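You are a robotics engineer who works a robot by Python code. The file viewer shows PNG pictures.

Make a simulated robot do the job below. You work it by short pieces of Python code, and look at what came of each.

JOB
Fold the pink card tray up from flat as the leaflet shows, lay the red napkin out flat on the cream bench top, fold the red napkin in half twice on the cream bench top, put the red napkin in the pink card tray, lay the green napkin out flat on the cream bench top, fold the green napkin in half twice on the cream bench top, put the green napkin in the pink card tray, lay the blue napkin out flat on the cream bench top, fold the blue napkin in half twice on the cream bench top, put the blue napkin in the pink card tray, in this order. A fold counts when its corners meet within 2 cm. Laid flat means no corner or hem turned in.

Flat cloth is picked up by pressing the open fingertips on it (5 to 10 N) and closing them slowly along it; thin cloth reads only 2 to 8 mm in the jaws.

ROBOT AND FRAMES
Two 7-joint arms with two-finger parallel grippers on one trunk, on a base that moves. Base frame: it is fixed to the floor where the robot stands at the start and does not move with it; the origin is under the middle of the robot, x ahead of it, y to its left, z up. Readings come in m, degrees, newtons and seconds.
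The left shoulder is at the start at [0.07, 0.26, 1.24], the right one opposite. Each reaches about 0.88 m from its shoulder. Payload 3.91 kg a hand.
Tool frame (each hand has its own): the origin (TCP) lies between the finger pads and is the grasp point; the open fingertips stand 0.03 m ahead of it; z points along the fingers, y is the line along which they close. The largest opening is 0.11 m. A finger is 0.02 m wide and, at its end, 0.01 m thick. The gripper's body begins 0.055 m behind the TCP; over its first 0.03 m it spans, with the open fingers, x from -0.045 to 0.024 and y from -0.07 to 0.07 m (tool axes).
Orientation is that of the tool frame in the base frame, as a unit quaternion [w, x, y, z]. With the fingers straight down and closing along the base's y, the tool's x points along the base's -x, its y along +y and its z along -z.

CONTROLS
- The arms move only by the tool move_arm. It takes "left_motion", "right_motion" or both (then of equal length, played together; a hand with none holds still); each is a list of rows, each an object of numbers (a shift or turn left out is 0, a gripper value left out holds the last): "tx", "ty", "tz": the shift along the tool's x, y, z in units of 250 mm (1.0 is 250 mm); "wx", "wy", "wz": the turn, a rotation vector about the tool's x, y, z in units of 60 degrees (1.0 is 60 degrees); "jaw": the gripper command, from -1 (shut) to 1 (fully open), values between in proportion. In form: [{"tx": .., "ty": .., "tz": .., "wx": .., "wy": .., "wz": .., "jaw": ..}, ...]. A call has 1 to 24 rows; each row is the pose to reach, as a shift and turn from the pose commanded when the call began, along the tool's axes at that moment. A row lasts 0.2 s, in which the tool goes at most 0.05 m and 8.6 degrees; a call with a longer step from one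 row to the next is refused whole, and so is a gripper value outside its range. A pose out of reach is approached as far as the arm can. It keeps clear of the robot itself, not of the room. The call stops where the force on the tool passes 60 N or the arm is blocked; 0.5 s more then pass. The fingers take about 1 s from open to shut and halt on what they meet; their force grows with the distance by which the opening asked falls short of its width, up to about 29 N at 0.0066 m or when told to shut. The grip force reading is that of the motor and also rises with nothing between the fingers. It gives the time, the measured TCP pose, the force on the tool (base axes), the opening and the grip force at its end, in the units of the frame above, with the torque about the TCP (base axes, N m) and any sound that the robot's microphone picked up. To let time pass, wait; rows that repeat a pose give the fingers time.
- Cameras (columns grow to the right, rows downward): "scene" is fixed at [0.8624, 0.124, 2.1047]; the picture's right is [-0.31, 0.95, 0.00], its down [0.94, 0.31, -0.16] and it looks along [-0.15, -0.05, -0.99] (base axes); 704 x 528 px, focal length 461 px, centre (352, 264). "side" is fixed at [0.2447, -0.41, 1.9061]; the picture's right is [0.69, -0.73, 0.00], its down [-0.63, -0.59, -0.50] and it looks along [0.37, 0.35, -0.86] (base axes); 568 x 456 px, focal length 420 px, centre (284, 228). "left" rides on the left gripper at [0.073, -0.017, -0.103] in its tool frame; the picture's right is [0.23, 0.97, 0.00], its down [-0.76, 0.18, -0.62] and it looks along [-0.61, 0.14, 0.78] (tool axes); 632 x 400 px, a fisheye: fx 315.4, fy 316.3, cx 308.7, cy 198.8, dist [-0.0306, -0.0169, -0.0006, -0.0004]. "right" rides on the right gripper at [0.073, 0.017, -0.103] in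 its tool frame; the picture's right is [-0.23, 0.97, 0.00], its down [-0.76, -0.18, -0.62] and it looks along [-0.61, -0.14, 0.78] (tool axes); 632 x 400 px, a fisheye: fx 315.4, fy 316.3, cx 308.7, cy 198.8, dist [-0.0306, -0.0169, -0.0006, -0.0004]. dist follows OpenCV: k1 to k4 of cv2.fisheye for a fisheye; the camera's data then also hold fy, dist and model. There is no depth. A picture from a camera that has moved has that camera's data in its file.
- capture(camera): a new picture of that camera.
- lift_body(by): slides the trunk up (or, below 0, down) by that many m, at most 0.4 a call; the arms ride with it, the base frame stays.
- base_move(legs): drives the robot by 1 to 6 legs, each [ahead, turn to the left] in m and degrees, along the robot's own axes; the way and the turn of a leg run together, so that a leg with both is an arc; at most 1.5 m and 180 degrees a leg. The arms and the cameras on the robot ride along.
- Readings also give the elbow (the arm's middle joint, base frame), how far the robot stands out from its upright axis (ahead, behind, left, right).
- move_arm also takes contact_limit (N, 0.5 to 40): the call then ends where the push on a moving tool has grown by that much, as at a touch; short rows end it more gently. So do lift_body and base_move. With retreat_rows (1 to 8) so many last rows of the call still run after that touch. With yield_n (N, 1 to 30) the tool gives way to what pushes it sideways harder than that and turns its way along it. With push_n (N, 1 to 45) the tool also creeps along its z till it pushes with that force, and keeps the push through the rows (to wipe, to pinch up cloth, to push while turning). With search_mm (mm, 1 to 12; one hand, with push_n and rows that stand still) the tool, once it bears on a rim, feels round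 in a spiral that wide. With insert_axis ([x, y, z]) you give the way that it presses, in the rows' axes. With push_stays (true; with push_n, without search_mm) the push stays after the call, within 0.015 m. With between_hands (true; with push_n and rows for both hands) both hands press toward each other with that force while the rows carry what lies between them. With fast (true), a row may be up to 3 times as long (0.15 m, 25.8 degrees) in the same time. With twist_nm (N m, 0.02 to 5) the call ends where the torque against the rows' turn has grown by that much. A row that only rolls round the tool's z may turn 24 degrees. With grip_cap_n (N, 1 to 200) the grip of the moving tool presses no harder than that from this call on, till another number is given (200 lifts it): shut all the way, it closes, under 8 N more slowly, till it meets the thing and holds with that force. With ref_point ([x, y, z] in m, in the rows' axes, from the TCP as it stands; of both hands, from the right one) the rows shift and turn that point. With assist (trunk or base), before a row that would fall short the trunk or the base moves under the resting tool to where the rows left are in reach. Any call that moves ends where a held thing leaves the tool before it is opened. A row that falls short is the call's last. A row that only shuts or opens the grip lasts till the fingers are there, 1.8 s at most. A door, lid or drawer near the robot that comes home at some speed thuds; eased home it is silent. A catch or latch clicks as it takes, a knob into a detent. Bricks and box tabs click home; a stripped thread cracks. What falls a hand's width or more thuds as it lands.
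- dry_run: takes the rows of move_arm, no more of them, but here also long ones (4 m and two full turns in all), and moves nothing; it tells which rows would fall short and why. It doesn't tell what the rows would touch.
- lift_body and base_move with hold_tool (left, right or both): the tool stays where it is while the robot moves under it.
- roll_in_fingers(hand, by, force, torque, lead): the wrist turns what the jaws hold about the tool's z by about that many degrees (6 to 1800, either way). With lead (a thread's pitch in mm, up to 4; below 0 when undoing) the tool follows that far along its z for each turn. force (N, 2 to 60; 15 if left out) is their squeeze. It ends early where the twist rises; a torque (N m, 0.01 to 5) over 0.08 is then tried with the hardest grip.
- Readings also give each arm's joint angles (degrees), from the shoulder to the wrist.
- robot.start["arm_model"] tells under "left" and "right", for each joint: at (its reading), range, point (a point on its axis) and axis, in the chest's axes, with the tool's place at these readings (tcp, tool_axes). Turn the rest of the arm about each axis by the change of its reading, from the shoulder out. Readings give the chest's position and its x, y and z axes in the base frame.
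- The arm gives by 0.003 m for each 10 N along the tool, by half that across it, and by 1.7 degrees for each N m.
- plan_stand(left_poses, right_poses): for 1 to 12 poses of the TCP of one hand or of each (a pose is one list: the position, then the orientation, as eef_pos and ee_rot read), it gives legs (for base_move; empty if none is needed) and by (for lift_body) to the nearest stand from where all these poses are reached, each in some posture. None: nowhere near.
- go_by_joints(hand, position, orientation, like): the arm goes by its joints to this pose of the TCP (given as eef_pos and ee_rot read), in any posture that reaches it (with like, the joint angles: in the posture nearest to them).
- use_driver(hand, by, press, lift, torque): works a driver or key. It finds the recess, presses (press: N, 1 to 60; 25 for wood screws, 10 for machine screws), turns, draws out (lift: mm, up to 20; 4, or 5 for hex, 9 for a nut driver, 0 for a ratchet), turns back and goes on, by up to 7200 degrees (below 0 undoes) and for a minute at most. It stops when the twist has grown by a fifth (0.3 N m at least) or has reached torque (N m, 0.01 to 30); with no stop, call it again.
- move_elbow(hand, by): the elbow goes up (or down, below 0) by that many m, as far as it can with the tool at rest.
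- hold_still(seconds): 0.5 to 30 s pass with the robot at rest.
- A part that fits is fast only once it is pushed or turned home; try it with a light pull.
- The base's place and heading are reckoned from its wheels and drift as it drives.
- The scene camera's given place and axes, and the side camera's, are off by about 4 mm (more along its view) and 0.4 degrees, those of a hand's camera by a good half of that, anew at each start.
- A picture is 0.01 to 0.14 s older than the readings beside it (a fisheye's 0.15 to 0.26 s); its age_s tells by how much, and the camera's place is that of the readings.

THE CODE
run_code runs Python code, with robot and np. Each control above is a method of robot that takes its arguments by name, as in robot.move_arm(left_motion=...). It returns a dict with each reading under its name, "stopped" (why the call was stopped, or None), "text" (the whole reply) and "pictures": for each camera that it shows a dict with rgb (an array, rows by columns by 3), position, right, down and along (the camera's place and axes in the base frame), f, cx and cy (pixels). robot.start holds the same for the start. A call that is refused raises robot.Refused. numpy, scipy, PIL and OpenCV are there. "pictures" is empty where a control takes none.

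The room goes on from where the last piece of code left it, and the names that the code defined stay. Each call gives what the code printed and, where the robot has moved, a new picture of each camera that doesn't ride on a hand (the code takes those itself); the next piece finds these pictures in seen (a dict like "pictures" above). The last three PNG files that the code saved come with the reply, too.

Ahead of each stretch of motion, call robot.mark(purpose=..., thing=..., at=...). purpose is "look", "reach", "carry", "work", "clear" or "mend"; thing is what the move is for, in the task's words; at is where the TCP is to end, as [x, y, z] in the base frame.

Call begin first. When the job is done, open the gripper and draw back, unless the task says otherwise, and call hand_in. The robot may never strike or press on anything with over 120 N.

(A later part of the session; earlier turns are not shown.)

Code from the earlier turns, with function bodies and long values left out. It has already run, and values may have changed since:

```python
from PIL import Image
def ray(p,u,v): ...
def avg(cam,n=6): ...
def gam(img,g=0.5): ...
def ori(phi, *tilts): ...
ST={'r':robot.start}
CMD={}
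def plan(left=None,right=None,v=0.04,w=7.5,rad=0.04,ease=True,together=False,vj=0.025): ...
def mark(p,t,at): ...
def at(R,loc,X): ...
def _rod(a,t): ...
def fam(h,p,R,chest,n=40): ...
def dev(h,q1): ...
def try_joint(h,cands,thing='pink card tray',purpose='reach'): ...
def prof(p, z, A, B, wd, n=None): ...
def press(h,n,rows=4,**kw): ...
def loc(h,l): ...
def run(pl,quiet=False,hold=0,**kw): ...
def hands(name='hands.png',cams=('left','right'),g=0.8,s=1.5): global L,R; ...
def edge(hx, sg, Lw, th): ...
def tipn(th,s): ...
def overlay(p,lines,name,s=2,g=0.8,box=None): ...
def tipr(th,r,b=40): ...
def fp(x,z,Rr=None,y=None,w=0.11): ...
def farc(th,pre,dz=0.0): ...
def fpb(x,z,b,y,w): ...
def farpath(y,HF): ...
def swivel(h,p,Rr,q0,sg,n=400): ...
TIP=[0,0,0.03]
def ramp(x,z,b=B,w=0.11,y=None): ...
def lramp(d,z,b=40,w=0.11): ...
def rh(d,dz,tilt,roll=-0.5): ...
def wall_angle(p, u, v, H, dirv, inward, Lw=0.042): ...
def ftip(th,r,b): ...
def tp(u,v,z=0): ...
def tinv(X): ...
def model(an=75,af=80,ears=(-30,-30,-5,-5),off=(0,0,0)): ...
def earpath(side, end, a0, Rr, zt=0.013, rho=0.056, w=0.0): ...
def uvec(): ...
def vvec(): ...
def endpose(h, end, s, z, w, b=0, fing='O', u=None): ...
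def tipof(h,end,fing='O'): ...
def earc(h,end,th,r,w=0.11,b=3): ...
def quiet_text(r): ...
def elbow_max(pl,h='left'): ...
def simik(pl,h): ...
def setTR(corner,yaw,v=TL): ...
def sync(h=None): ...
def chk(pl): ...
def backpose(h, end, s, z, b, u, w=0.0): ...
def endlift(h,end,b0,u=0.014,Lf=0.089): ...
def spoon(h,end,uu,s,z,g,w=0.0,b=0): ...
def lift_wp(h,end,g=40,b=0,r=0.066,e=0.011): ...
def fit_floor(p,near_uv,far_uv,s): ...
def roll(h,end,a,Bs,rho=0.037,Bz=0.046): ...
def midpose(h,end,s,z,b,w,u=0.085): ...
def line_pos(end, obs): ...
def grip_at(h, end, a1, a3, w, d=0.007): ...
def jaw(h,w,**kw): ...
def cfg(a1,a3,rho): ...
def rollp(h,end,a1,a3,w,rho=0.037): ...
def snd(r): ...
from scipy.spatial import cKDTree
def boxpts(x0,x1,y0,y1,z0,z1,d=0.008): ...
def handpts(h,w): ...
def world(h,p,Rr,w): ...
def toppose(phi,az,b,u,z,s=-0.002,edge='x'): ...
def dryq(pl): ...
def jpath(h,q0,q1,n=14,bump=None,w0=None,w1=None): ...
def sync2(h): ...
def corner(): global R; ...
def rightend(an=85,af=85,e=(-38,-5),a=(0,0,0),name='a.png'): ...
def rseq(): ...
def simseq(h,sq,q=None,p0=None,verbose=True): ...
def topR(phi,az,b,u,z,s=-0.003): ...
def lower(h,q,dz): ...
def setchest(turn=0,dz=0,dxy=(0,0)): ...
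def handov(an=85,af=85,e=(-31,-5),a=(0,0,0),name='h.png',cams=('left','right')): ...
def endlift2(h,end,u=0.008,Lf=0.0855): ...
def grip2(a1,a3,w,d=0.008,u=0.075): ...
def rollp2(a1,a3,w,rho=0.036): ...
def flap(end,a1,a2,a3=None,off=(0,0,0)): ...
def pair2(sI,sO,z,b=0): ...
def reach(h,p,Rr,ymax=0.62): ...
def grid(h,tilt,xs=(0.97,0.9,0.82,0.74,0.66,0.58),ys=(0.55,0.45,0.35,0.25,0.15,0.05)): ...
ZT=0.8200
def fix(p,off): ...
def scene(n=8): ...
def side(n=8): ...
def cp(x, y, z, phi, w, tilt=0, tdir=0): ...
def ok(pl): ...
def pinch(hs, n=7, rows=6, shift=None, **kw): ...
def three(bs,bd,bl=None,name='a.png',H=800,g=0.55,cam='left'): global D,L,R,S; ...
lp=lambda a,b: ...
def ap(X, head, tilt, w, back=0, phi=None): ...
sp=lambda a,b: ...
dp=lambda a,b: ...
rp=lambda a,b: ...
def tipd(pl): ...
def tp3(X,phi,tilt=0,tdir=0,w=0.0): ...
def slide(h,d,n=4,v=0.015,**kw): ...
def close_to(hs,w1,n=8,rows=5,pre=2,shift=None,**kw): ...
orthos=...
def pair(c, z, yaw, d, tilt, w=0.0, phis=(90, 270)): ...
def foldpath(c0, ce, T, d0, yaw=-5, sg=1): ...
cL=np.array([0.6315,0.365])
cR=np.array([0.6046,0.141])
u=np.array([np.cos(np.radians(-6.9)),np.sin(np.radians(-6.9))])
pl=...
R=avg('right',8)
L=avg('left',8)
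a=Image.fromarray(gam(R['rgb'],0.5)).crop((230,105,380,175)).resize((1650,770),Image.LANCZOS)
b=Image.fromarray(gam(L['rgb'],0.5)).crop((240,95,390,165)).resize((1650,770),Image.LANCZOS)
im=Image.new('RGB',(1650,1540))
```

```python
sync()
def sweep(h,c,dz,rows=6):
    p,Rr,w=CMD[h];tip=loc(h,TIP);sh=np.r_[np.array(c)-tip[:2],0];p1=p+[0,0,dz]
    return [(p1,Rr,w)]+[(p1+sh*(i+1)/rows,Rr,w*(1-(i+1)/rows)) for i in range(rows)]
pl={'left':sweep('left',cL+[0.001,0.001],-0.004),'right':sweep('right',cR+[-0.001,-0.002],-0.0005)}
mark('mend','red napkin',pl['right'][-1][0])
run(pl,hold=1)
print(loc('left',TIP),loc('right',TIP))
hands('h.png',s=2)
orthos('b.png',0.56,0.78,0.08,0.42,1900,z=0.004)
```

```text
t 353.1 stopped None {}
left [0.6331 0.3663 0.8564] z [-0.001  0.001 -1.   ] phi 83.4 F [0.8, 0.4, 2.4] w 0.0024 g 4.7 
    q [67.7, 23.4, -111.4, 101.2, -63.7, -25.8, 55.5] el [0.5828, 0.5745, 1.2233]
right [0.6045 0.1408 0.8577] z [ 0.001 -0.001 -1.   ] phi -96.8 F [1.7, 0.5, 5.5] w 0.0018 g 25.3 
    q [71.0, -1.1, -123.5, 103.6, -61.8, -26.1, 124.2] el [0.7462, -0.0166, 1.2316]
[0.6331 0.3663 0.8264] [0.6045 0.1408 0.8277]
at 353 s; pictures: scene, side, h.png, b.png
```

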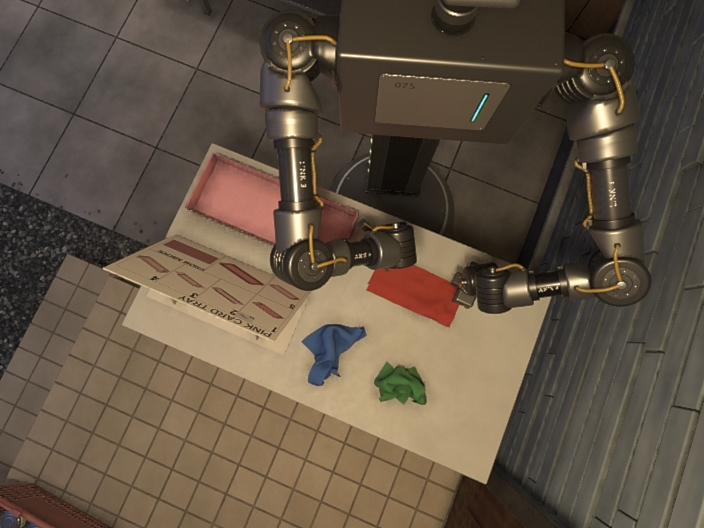

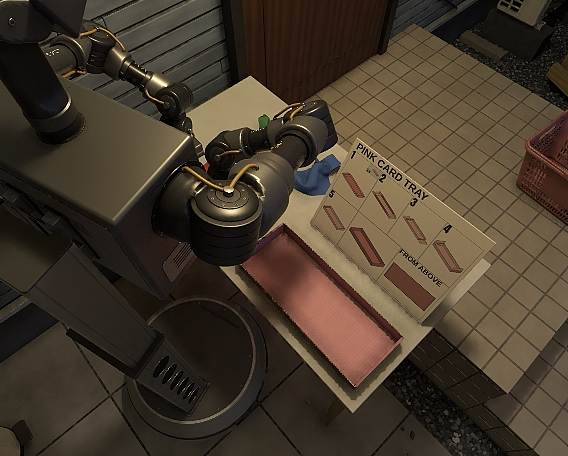

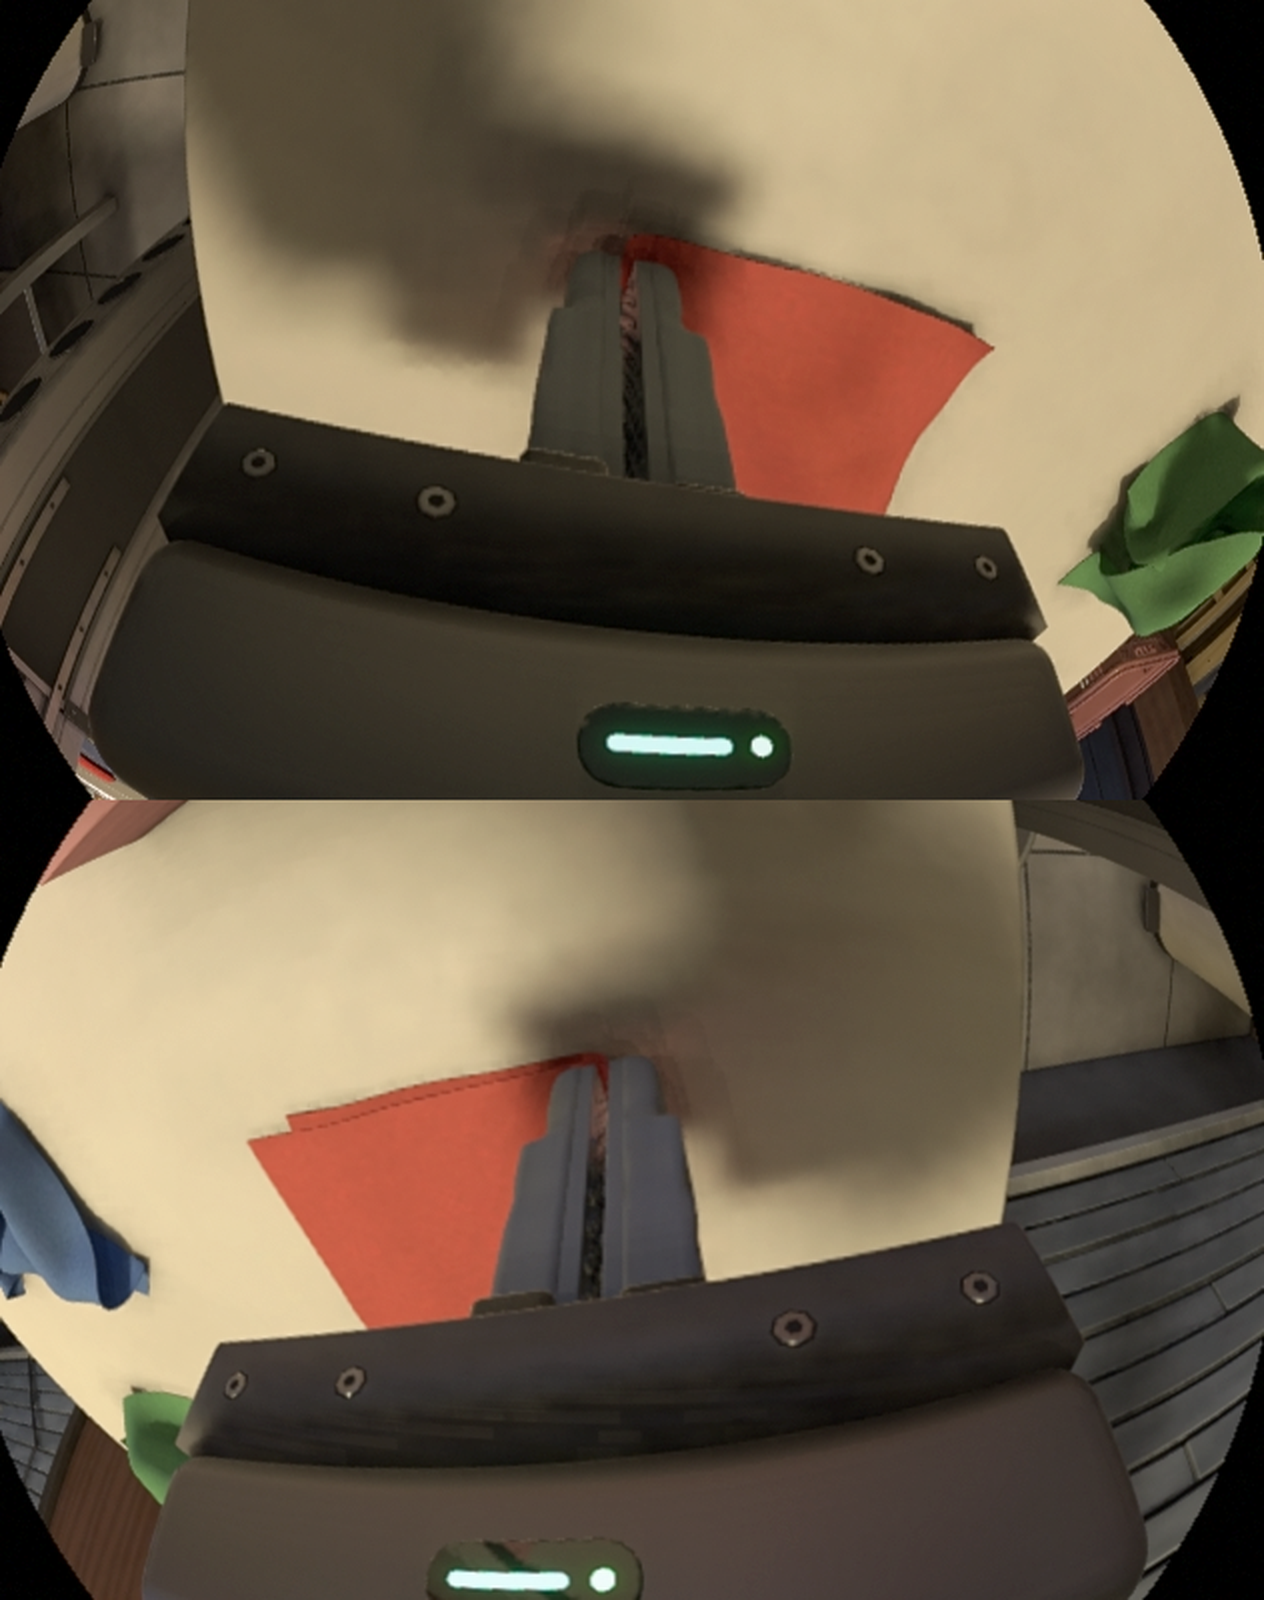

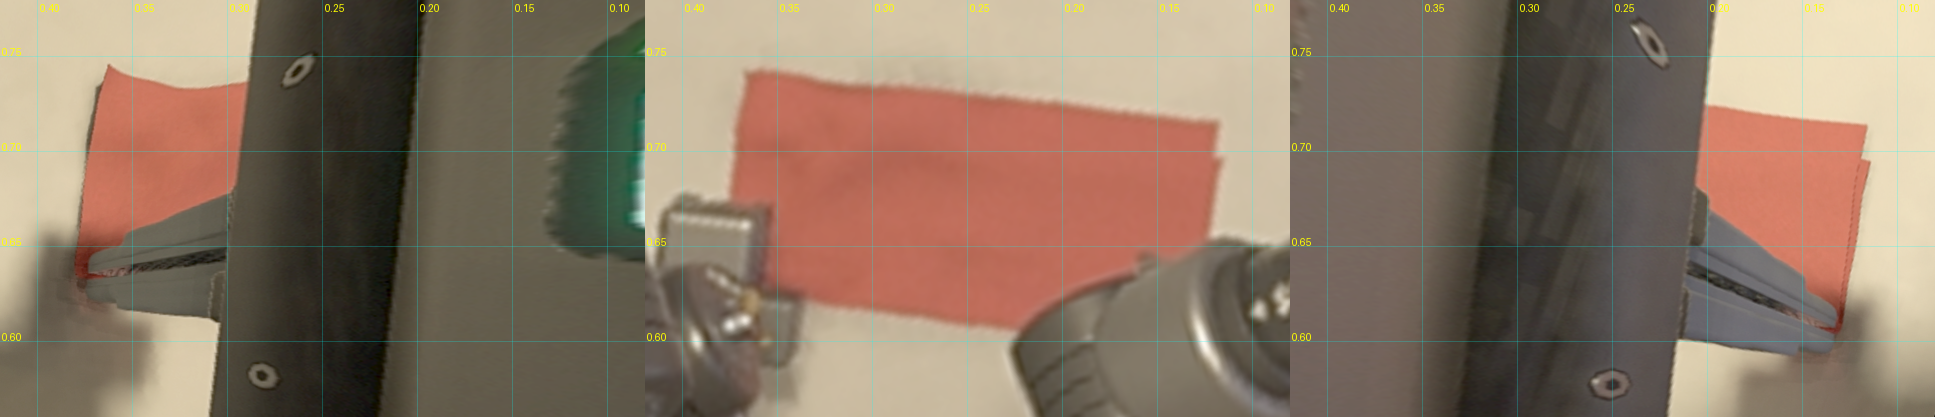

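```python
sync2('left');sync2('right')
tl=loc('left',TIP);tr=loc('right',TIP);d0=np.linalg.norm(tl-tr);c0=((tl+tr)/2)[:2];print(d0,c0)
dd=d0+0.002
wp=[pair(c0+[0.012,0],0.05,-7,dd,0),pair(c0+[0.08,0],0.135,-6,dd,4),pair((0.785,0.25),0.145,-5,dd,10)]
pl=plan(left=[a for a,b in wp],right=[b for a,b in wp],together=True,v=0.028,rad=0.04)
if ok(pl):
    mark('mend','red napkin',pl['right'][-1][0])
    run(pl)
    hands('h.png',s=2,g=0.6)
    three((370,270,500,400),(150,80,290,200),None,'a.png',800)
```

```text
0.2273890862696918 [0.6188 0.2535]
t 356.4 stopped None {}
left [0.7886 0.3646 0.994 ] z [ 0.171 -0.016 -0.985] phi 84.7 F [0.3, -0.2, 0.1] w 0.002 g 12.1 
    q [86.6, 19.1, -107.8, 92.8, -65.4, -12.2, 53.9] el [0.6269, 0.552, 1.3343]
right [0.7702 0.1371 0.9943] z [ 0.17  -0.012 -0.985] phi -95.3 F [0.2, -0.2, -0.2] w 0.0018 g 25.3 
    q [91.7, 6.8, -116.8, 103.3, -67.6, -13.3, 114.5] el [0.7851, -0.0576, 1.3623]
x0 0 x0 800
at 358 s; pictures: scene, side, h.png, a.png
```

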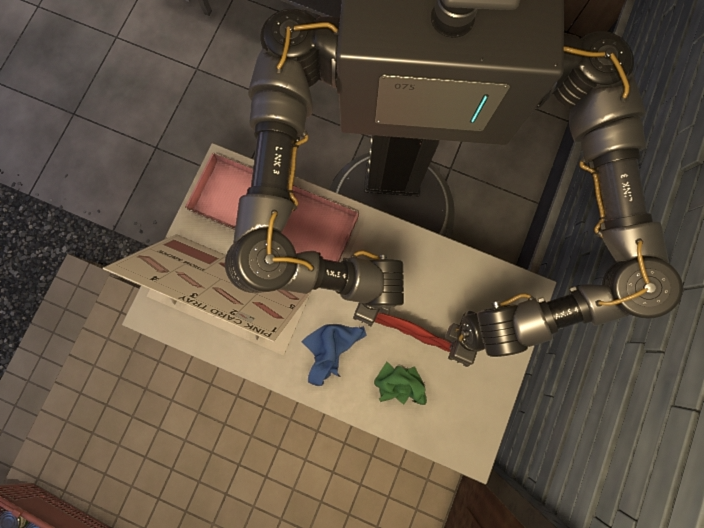

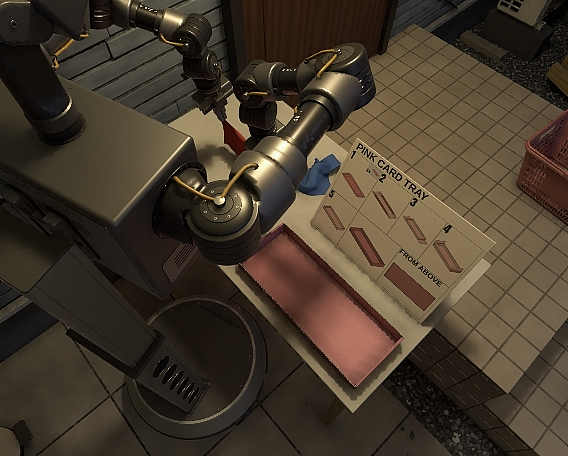

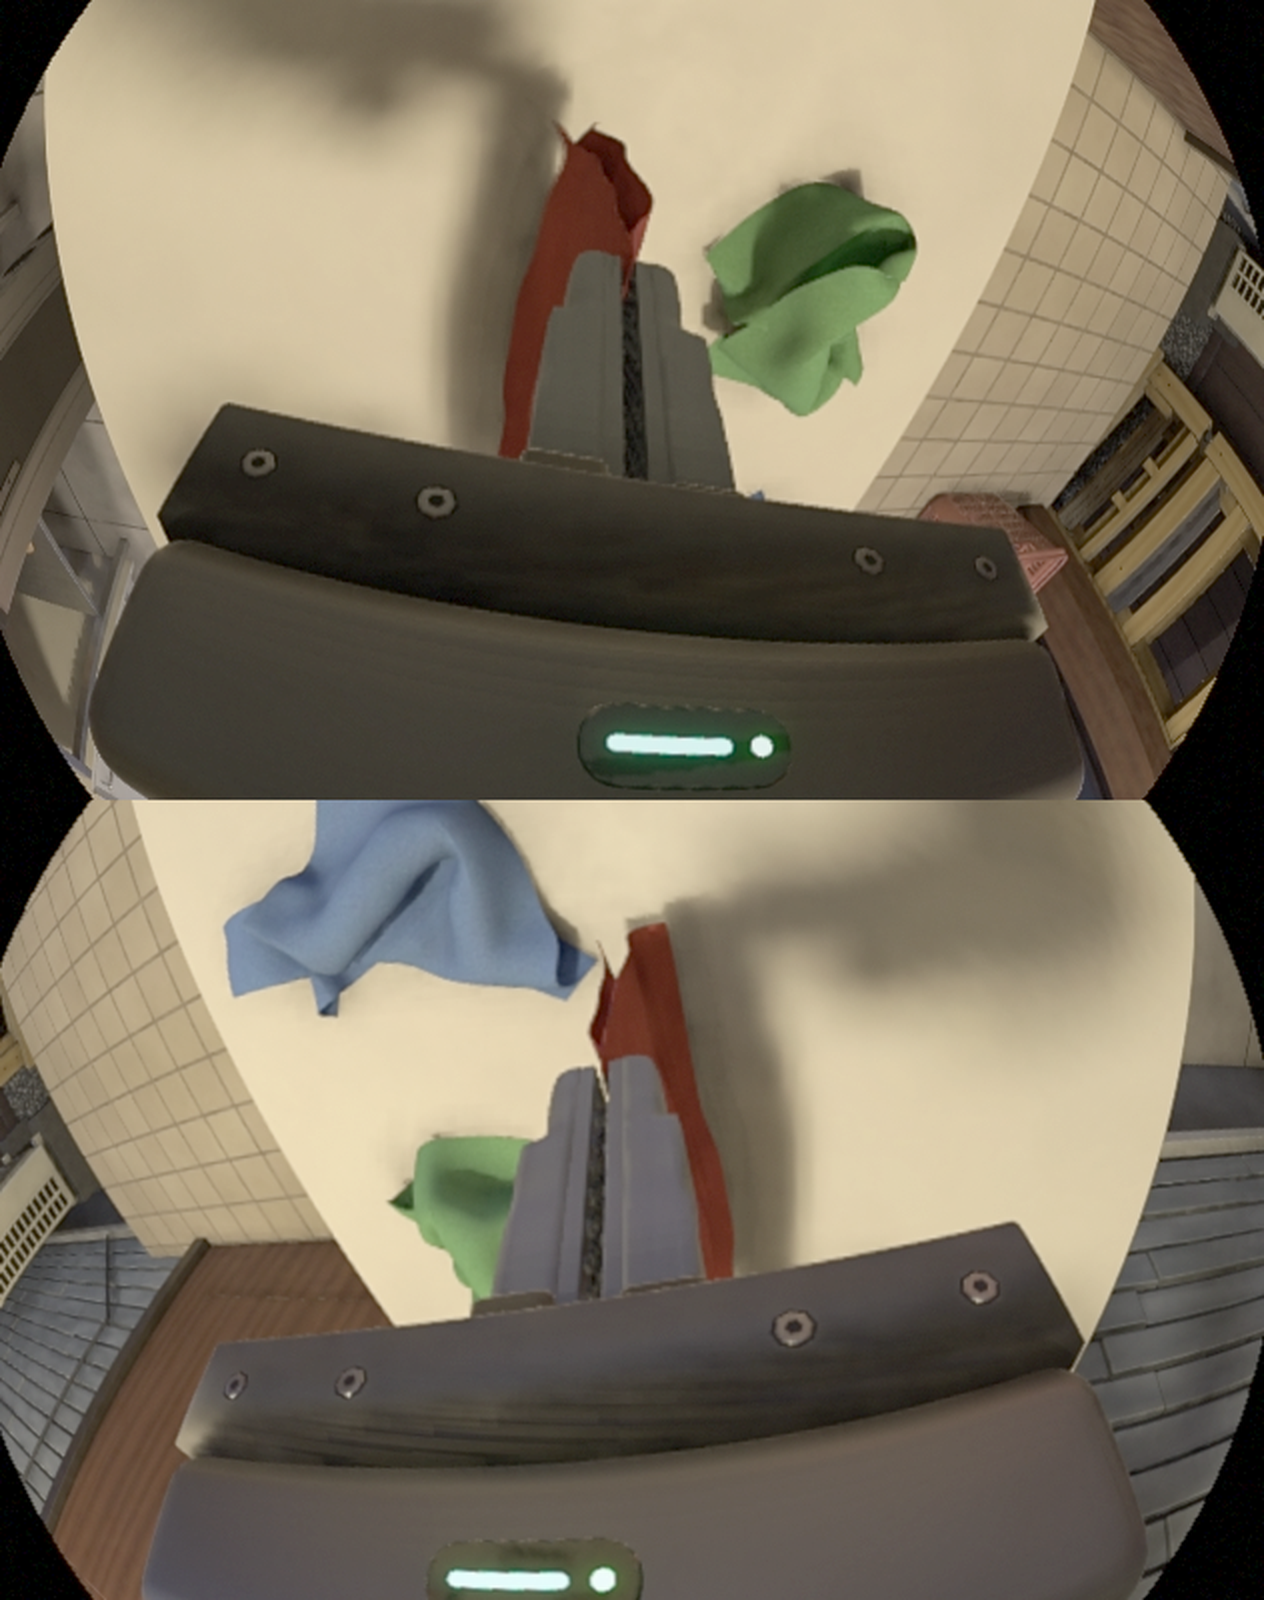

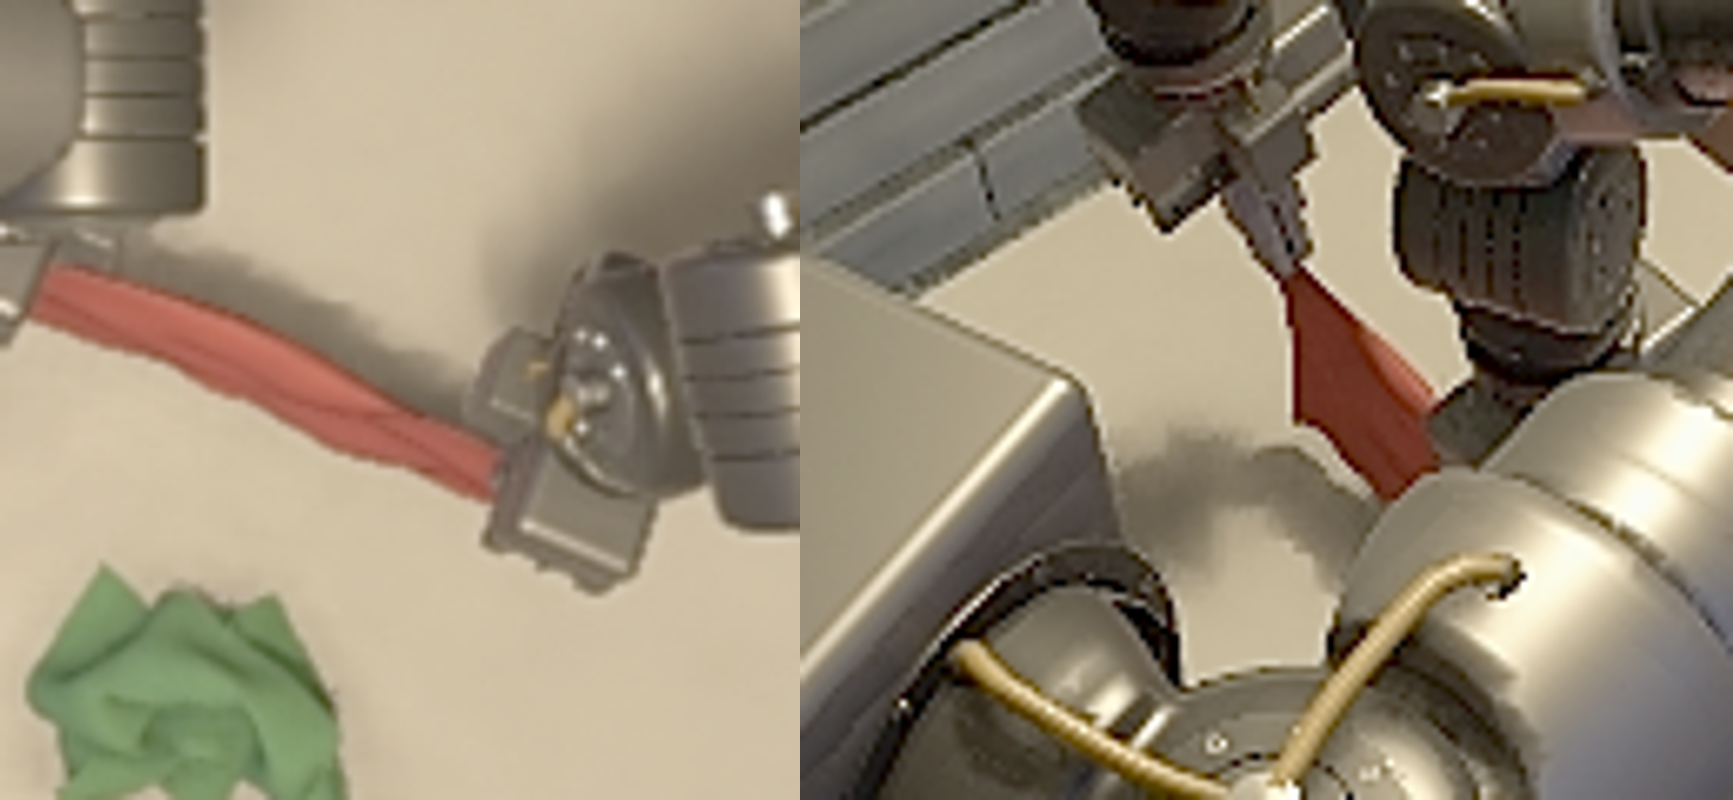

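```python
R=avg('right',8);L=avg('left',8)
a=Image.fromarray(gam(R['rgb'],0.5)).crop((280,45,370,160)).resize((900,1150),Image.LANCZOS)
b=Image.fromarray(gam(L['rgb'],0.5)).crop((250,45,340,160)).resize((900,1150),Image.LANCZOS)
im=Image.new('RGB',(1800,1150));im.paste(a,(0,0));im.paste(b,(900,0));im.save('a.png')
# intersect the end-edge rays with the vertical planes of the two ends
def onplane(p,u,v,P0,n):
    o,d=ray(p,u,v);return o+d*((np.array(P0)-o)@n)/(d@n)
n=np.array([np.sin(np.radians(5)),np.cos(np.radians(5)),0])
tl=loc('left',TIP);tr=loc('right',TIP);print(tl,tr)
for nm,(u_,v_) in dict(far=(299,70),bend=(315,64),hem=(333,61.5)).items(): print('R',nm,onplane(R,u_,v_,tr-0.011*n,n)-[0,0,ZT])
for nm,(u_,v_) in dict(near=(277.5,61),far=(299,61.5)).items(): print('L',nm,onplane(L,u_,v_,tl+0.011*n,n)-[0,0,ZT])
```

```text
[0.7937 0.3641 0.9644] [0.7753 0.1367 0.9647]
R far [0.7997 0.1236 0.0339]
R bend [0.7881 0.1246 0.0237]
R hem [0.7729 0.1259 0.0253]
L near [0.786  0.3758 0.0333]
L far [0.8044 0.3742 0.0242]
at 358 s; pictures: a.png
```

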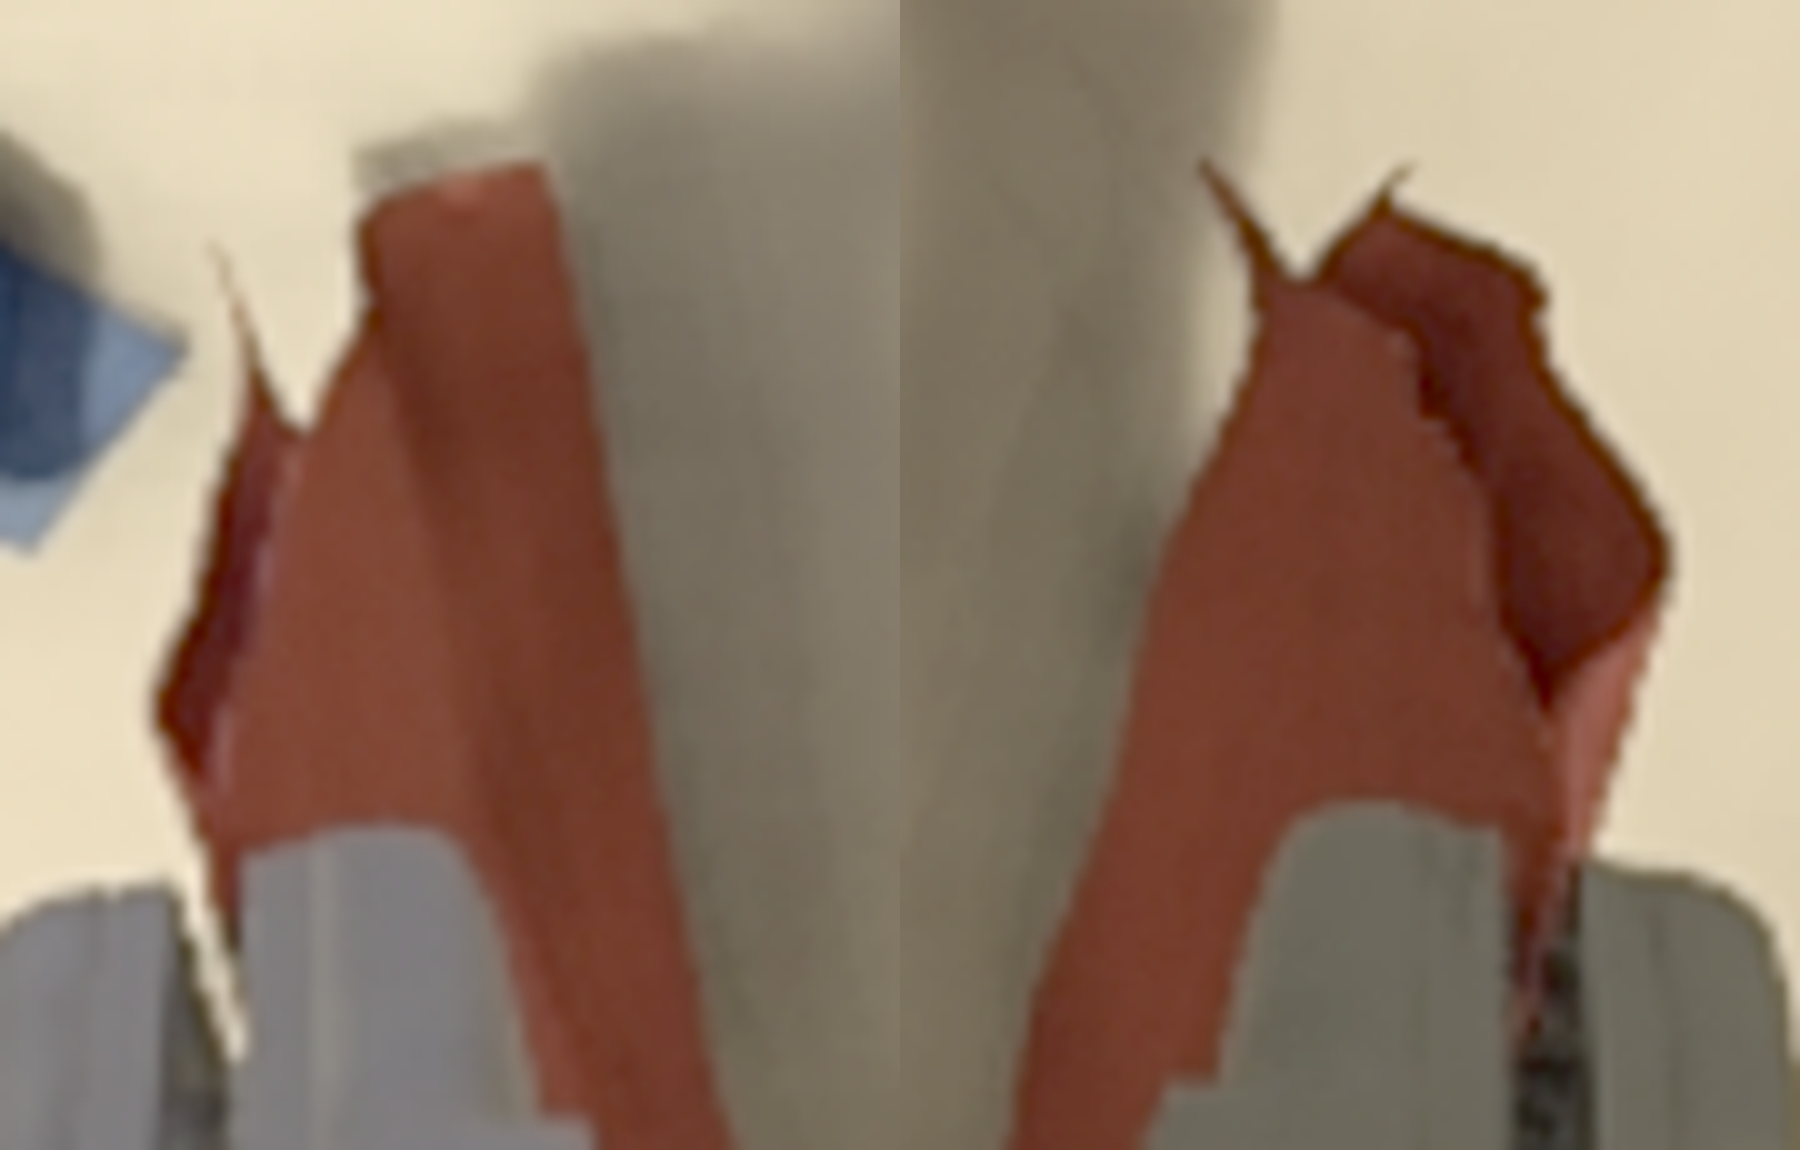

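```python
def edge_x(y): return 0.497+(y-0.2)*0.077
def edgepath(yc,dd,T=25,yaw=-4.4,back=0.012,xe=0.16,z0=0.145):
    ex=edge_x(yc)
    return [pair((ex+0.03,yc),z0,yaw,dd,-T*0.8),pair((ex-back,yc),z0-0.02,yaw,dd,-T),pair((ex-back,yc),0.07,yaw,dd,-T),pair((ex+0.04,yc),0.055,yaw,dd,-T),pair((ex+0.10,yc),0.03,yaw,dd,-T),pair((ex+xe,yc),0.014,yaw,dd,-T)]
for yc in (0.22,0.25,0.28):
  for T in (15,25,35):
    wp=edgepath(yc,dd,T)
    pl=plan(left=[a for a,b in wp],right=[b for a,b in wp],together=True)
    print(yc,T,dryq(pl)[:200],simik(pl,'left')[0].max())
print({k:v for k,v in ST['r'].items() if 'chest' in k or 'stand' in k})
```

```text
0.22 15 every row is in reach 0.57
0.22 25 every row is in reach 0.56
0.22 35 every row is in reach 0.55
0.25 15 every row is in reach 0.58
0.25 25 every row is in reach 0.58
0.25 35 every row is in reach 0.57
0.28 15 every row is in reach 0.61
0.28 25 every row is in reach 0.6
0.28 35 every row is in reach 0.59
{'stands out': [0.602, 0.284, 0.429, 0.347], 'chest position': [0.2838, 0.1059, 1.3673], 'chest axes': [[0.9725, 0.2328, -0.0003], [-0.2328, 0.9725, 0.0001], [0.0003, 0.0, 1.0]]}
at 358 s; pictures: scene, side
```

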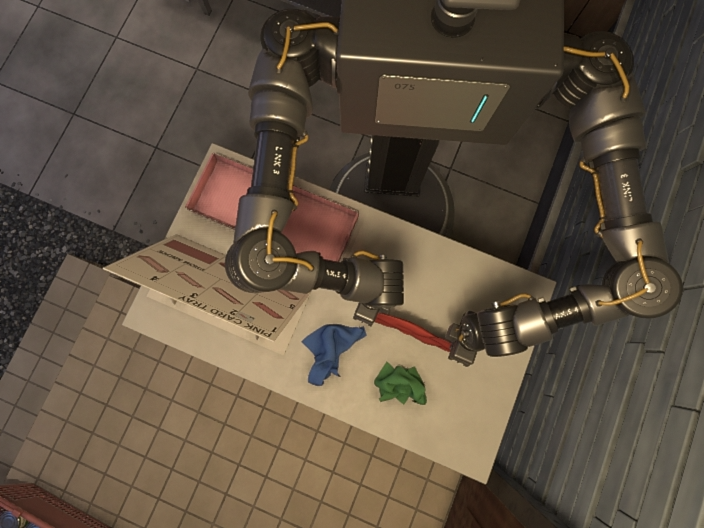

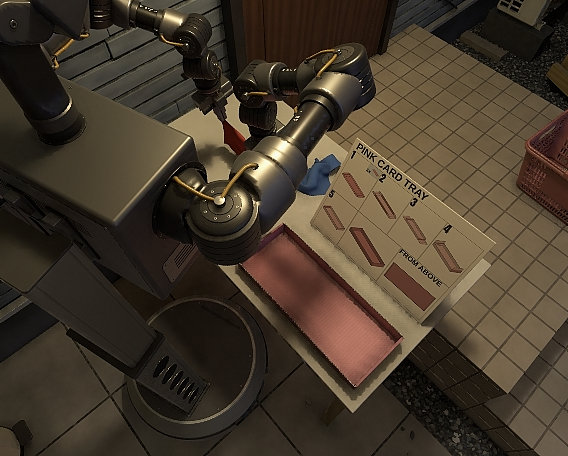

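```python
yc=0.25;ex=edge_x(yc);yaw=-4.4
wp=[pair((ex+0.05,yc),0.145,yaw,dd,-15),pair((ex-0.018,yc),0.13,yaw,dd,-24),pair((ex-0.018,yc),0.066,yaw,dd,-25),pair((ex+0.04,yc-0.003),0.05,yaw,dd,-25),pair((ex+0.11,yc-0.008),0.028,yaw,dd,-25),pair((ex+0.195,yc-0.015),0.014,yaw,dd,-25)]
pl=plan(left=[a for a,b in wp],right=[b for a,b in wp],together=True,v=0.028,rad=0.025)
print(len(pl['left']),min(tipd(pl)),max(tipd(pl)))
if ok(pl):
    mark('mend','red napkin',pl['right'][-1][0])
    run(pl)
    hands('h.png',s=2,g=0.7)
    orthos('b.png',0.50,0.76,0.08,0.42,1900,z=0.004)
```

```text
22 0.229 0.229
t 362.3 stopped None {}
left [0.7165 0.3473 0.8623] z [-0.423  0.033 -0.906] phi 85.3 F [-0.3, 0.0, 0.2] w 0.002 g 12.2 
    q [74.6, -2.9, -129.3, 52.2, -69.0, 26.4, 39.8] el [0.6493, 0.4189, 1.2505]
right [0.7002 0.1206 0.861 ] z [-0.421  0.032 -0.906] phi -94.3 F [-1.0, 0.7, 0.2] w 0.0017 g 25.2 
    q [73.9, 8.3, -121.0, 78.6, -54.6, 15.5, 89.6] el [0.7667, -0.0756, 1.2475]
at 362 s; pictures: scene, side, h.png, b.png
```

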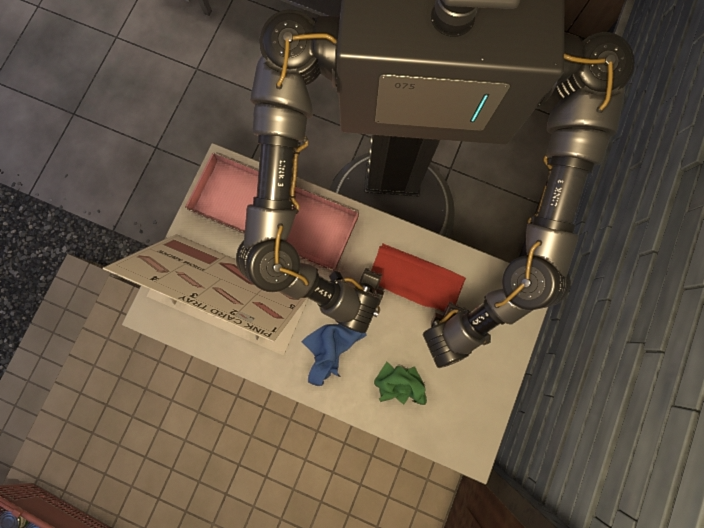

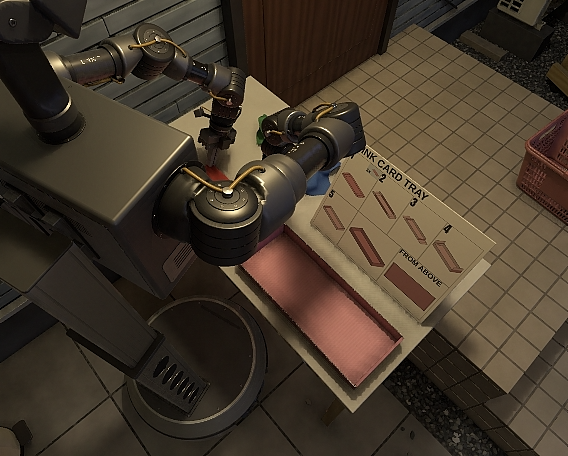

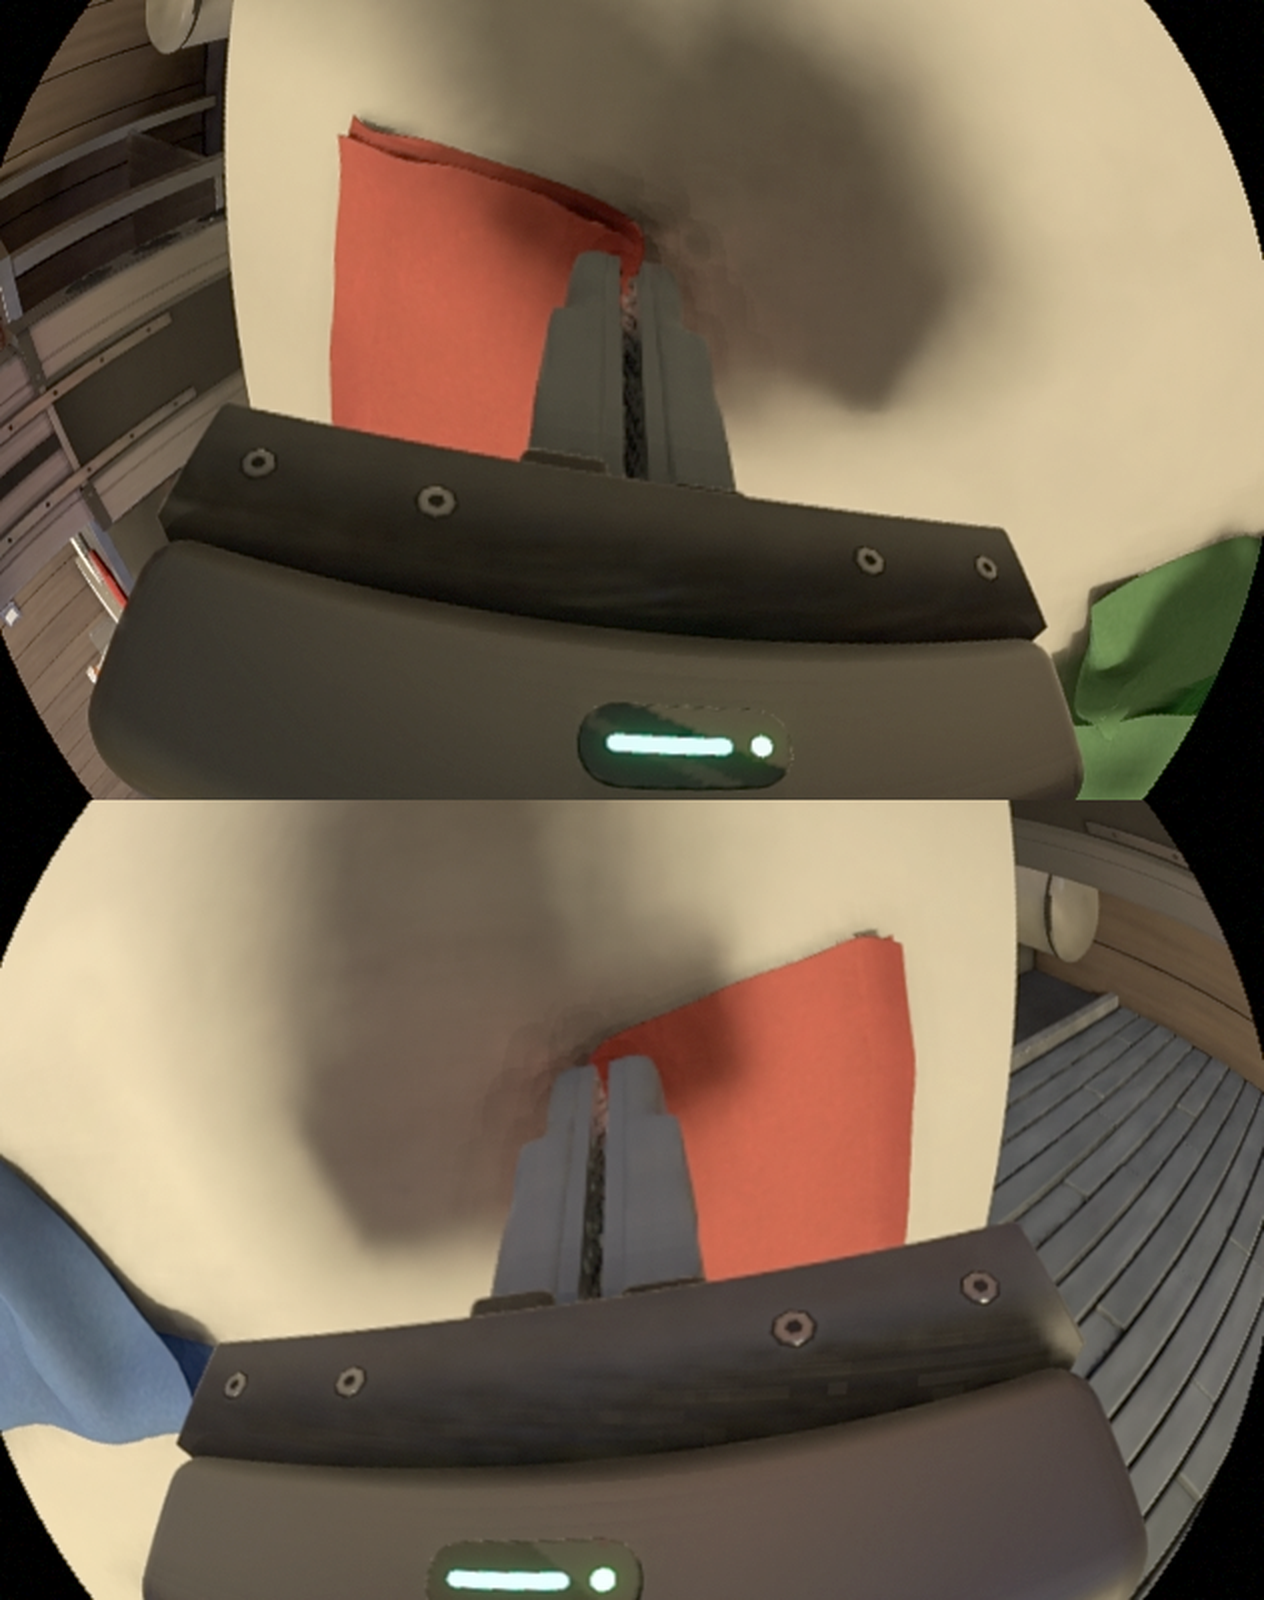

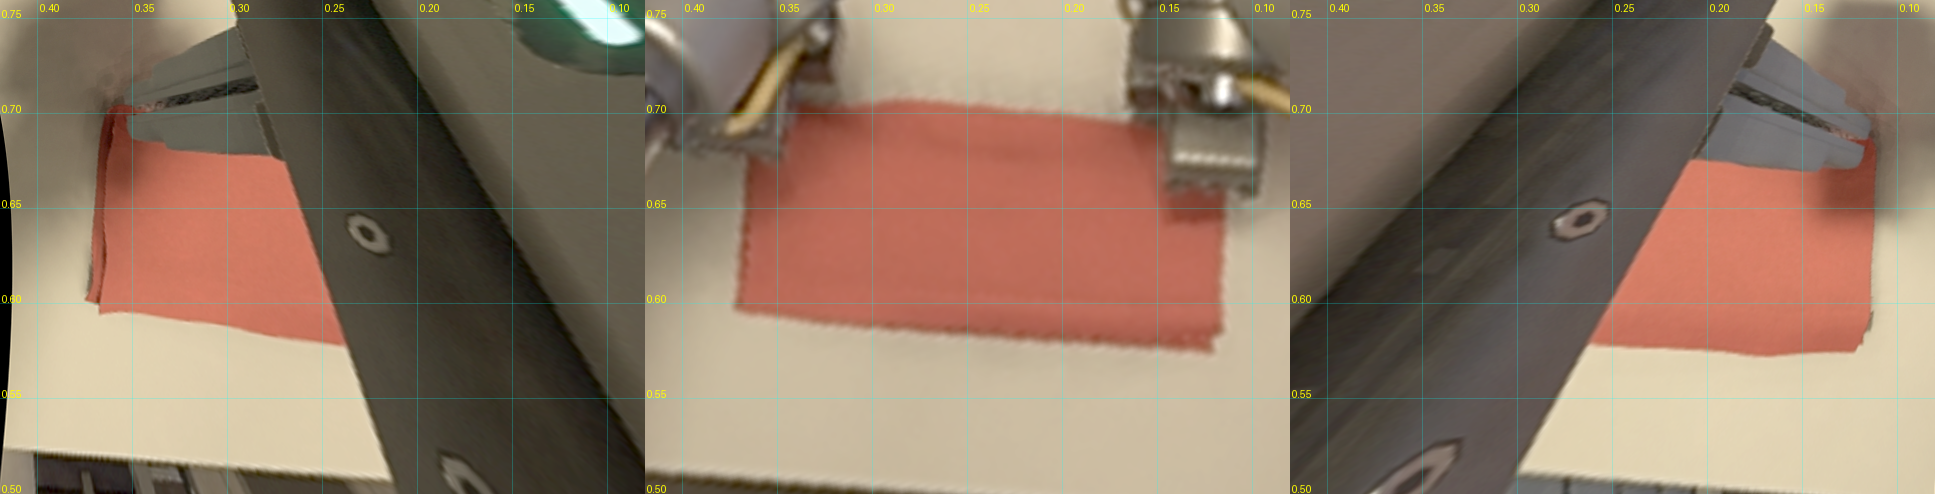

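```python
def gap(a,b):
    return cKDTree(world('left',*a)).query(world('right',*b))[0].min()
def pair2(c,z,yaw,d,tilt,lean,w=0.0,low=False,leanR=None):
    # tips on a line square to heading yaw (left hand at yaw+90); fingers lean by tilt toward yaw, wrists lean apart by lean
    e=np.array([-np.sin(np.radians(yaw)),np.cos(np.radians(yaw)),0]);u=np.array([np.cos(np.radians(yaw)),np.sin(np.radians(yaw)),0]);out=[]
    for sg,ph,ln in ((1,90,lean),(-1,270,lean if leanR is None else leanR)):
        Rr=ori(ph+yaw,(u,-sg*ln),(e,-tilt));X=np.array([c[0],c[1],ZT+z])+sg*e*d/2
        p=at(Rr,TIP,X)
        if low: p[2]=ZT+z-min(Rr.apply([sx*0.008,sy*(w/2+0.007),0.03])[2] for sx in (-1,1) for sy in (-1,1))
        out.append((p,Rr,w))
    return out
for d in (0.09,0.10):
  for lean in (0,5,8,11,14):
    a,b=pair2((0.64,0.24),0.004,-94,d,0,lean,0.052,True)
    pl=plan(left=[cp(0.72,0.33,0.08,60,0.05),a],right=[cp(0.62,0.14,0.08,230,0.05),b],together=True)
    print(d,lean,round(gap(a,b),3),a[1].apply([0,0,1]).round(2),dryq(pl)[:250],simik(pl,'left')[0].max())
```

```text
0.09 0 0.0 [-0. -0. -1.] right hand would fall short: row 10, 11, 12, 13, 14, 15, 16 (row 10: joint 5, 7 at its end (1 is at the shoulder); short by 0.015 m and 7.0 degrees; the last pose is in reach with the trunk moved by -0.05 m; with assist the robot looks for a place fr 0.5
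0.09 5 0.015 [-0.09  0.01 -1.  ] right hand would fall short: row 9, 10, 11, 12, 13, 14, 15, 16 (row 9: joint 5, 7 at its end (1 is at the shoulder); short by 0.007 m and 3.0 degrees; another posture of the arm reaches the last pose; with assist the robot looks for a place from whic 0.5
0.09 8 0.025 [-0.14  0.01 -0.99] right hand would fall short: row 9, 10, 11, 12, 13, 14, 15, 16 (row 9: joint 5, 7 at its end (1 is at the shoulder); short by 0.008 m and 4.0 degrees; another posture of the arm reaches the last pose; with assist the robot looks for a place from whic 0.5
0.09 11 0.034 [-0.19  0.01 -0.98] right hand would fall short: row 9, 10, 11, 12, 13, 14, 15, 16, 17 (row 9: joint 5, 7 at its end (1 is at the shoulder); short by 0.003 m and 2.0 degrees; another posture of the arm reaches the last pose; with assist the robot looks for a place from  0.5
0.09 14 0.044 [-0.24  0.02 -0.97] right hand would fall short: row 9, 10, 11, 12, 13, 14, 15, 16, 17 (row 9: joint 5, 7 at its end (1 is at the shoulder); short by 0.004 m and 2.0 degrees; another posture of the arm reaches the last pose; with assist the robot looks for a place from  0.5
0.1 0 0.01 [-0. -0. -1.] right hand would fall short: row 9, 10, 11, 12, 13, 14, 15, 16 (row 9: joint 5, 7 at its end (1 is at the shoulder); short by 0.003 m and 2.0 degrees; the last pose is in reach with the trunk moved by -0.05 m; with assist the robot looks for a place  0.5
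0.1 5 0.025 [-0.09  0.01 -1.  ] right hand would fall short: row 9, 10, 11, 12, 13, 14, 15, 16 (row 9: joint 5, 7 at its end (1 is at the shoulder); short by 0.007 m and 3.0 degrees; another posture of the arm reaches the last pose; with assist the robot looks for a place from whic 0.5
0.1 8 0.035 [-0.14  0.01 -0.99] right hand would fall short: row 9, 10, 11, 12, 13, 14, 15, 16 (row 9: joint 5, 7 at its end (1 is at the shoulder); short by 0.009 m and 4.0 degrees; another posture of the arm reaches the last pose; with assist the robot looks for a place from whic 0.5
0.1 11 0.044 [-0.19  0.01 -0.98] right hand would fall short: row 9, 10, 11, 12, 13, 14, 15, 16, 17 (row 9: joint 5, 7 at its end (1 is at the shoulder); short by 0.004 m and 2.0 degrees; another posture of the arm reaches the last pose; with assist the robot looks for a place from  0.5
0.1 14 0.054 [-0.24  0.02 -0.97] right hand would fall short: row 9, 10, 11, 12, 13, 14, 15, 16, 17 (row 9: joint 5, 7 at its end (1 is at the shoulder); short by 0.005 m and 3.0 degrees; another posture of the arm reaches the last pose; with assist the robot looks for a place from  0.5
at 362 s; pictures: scene, side
```

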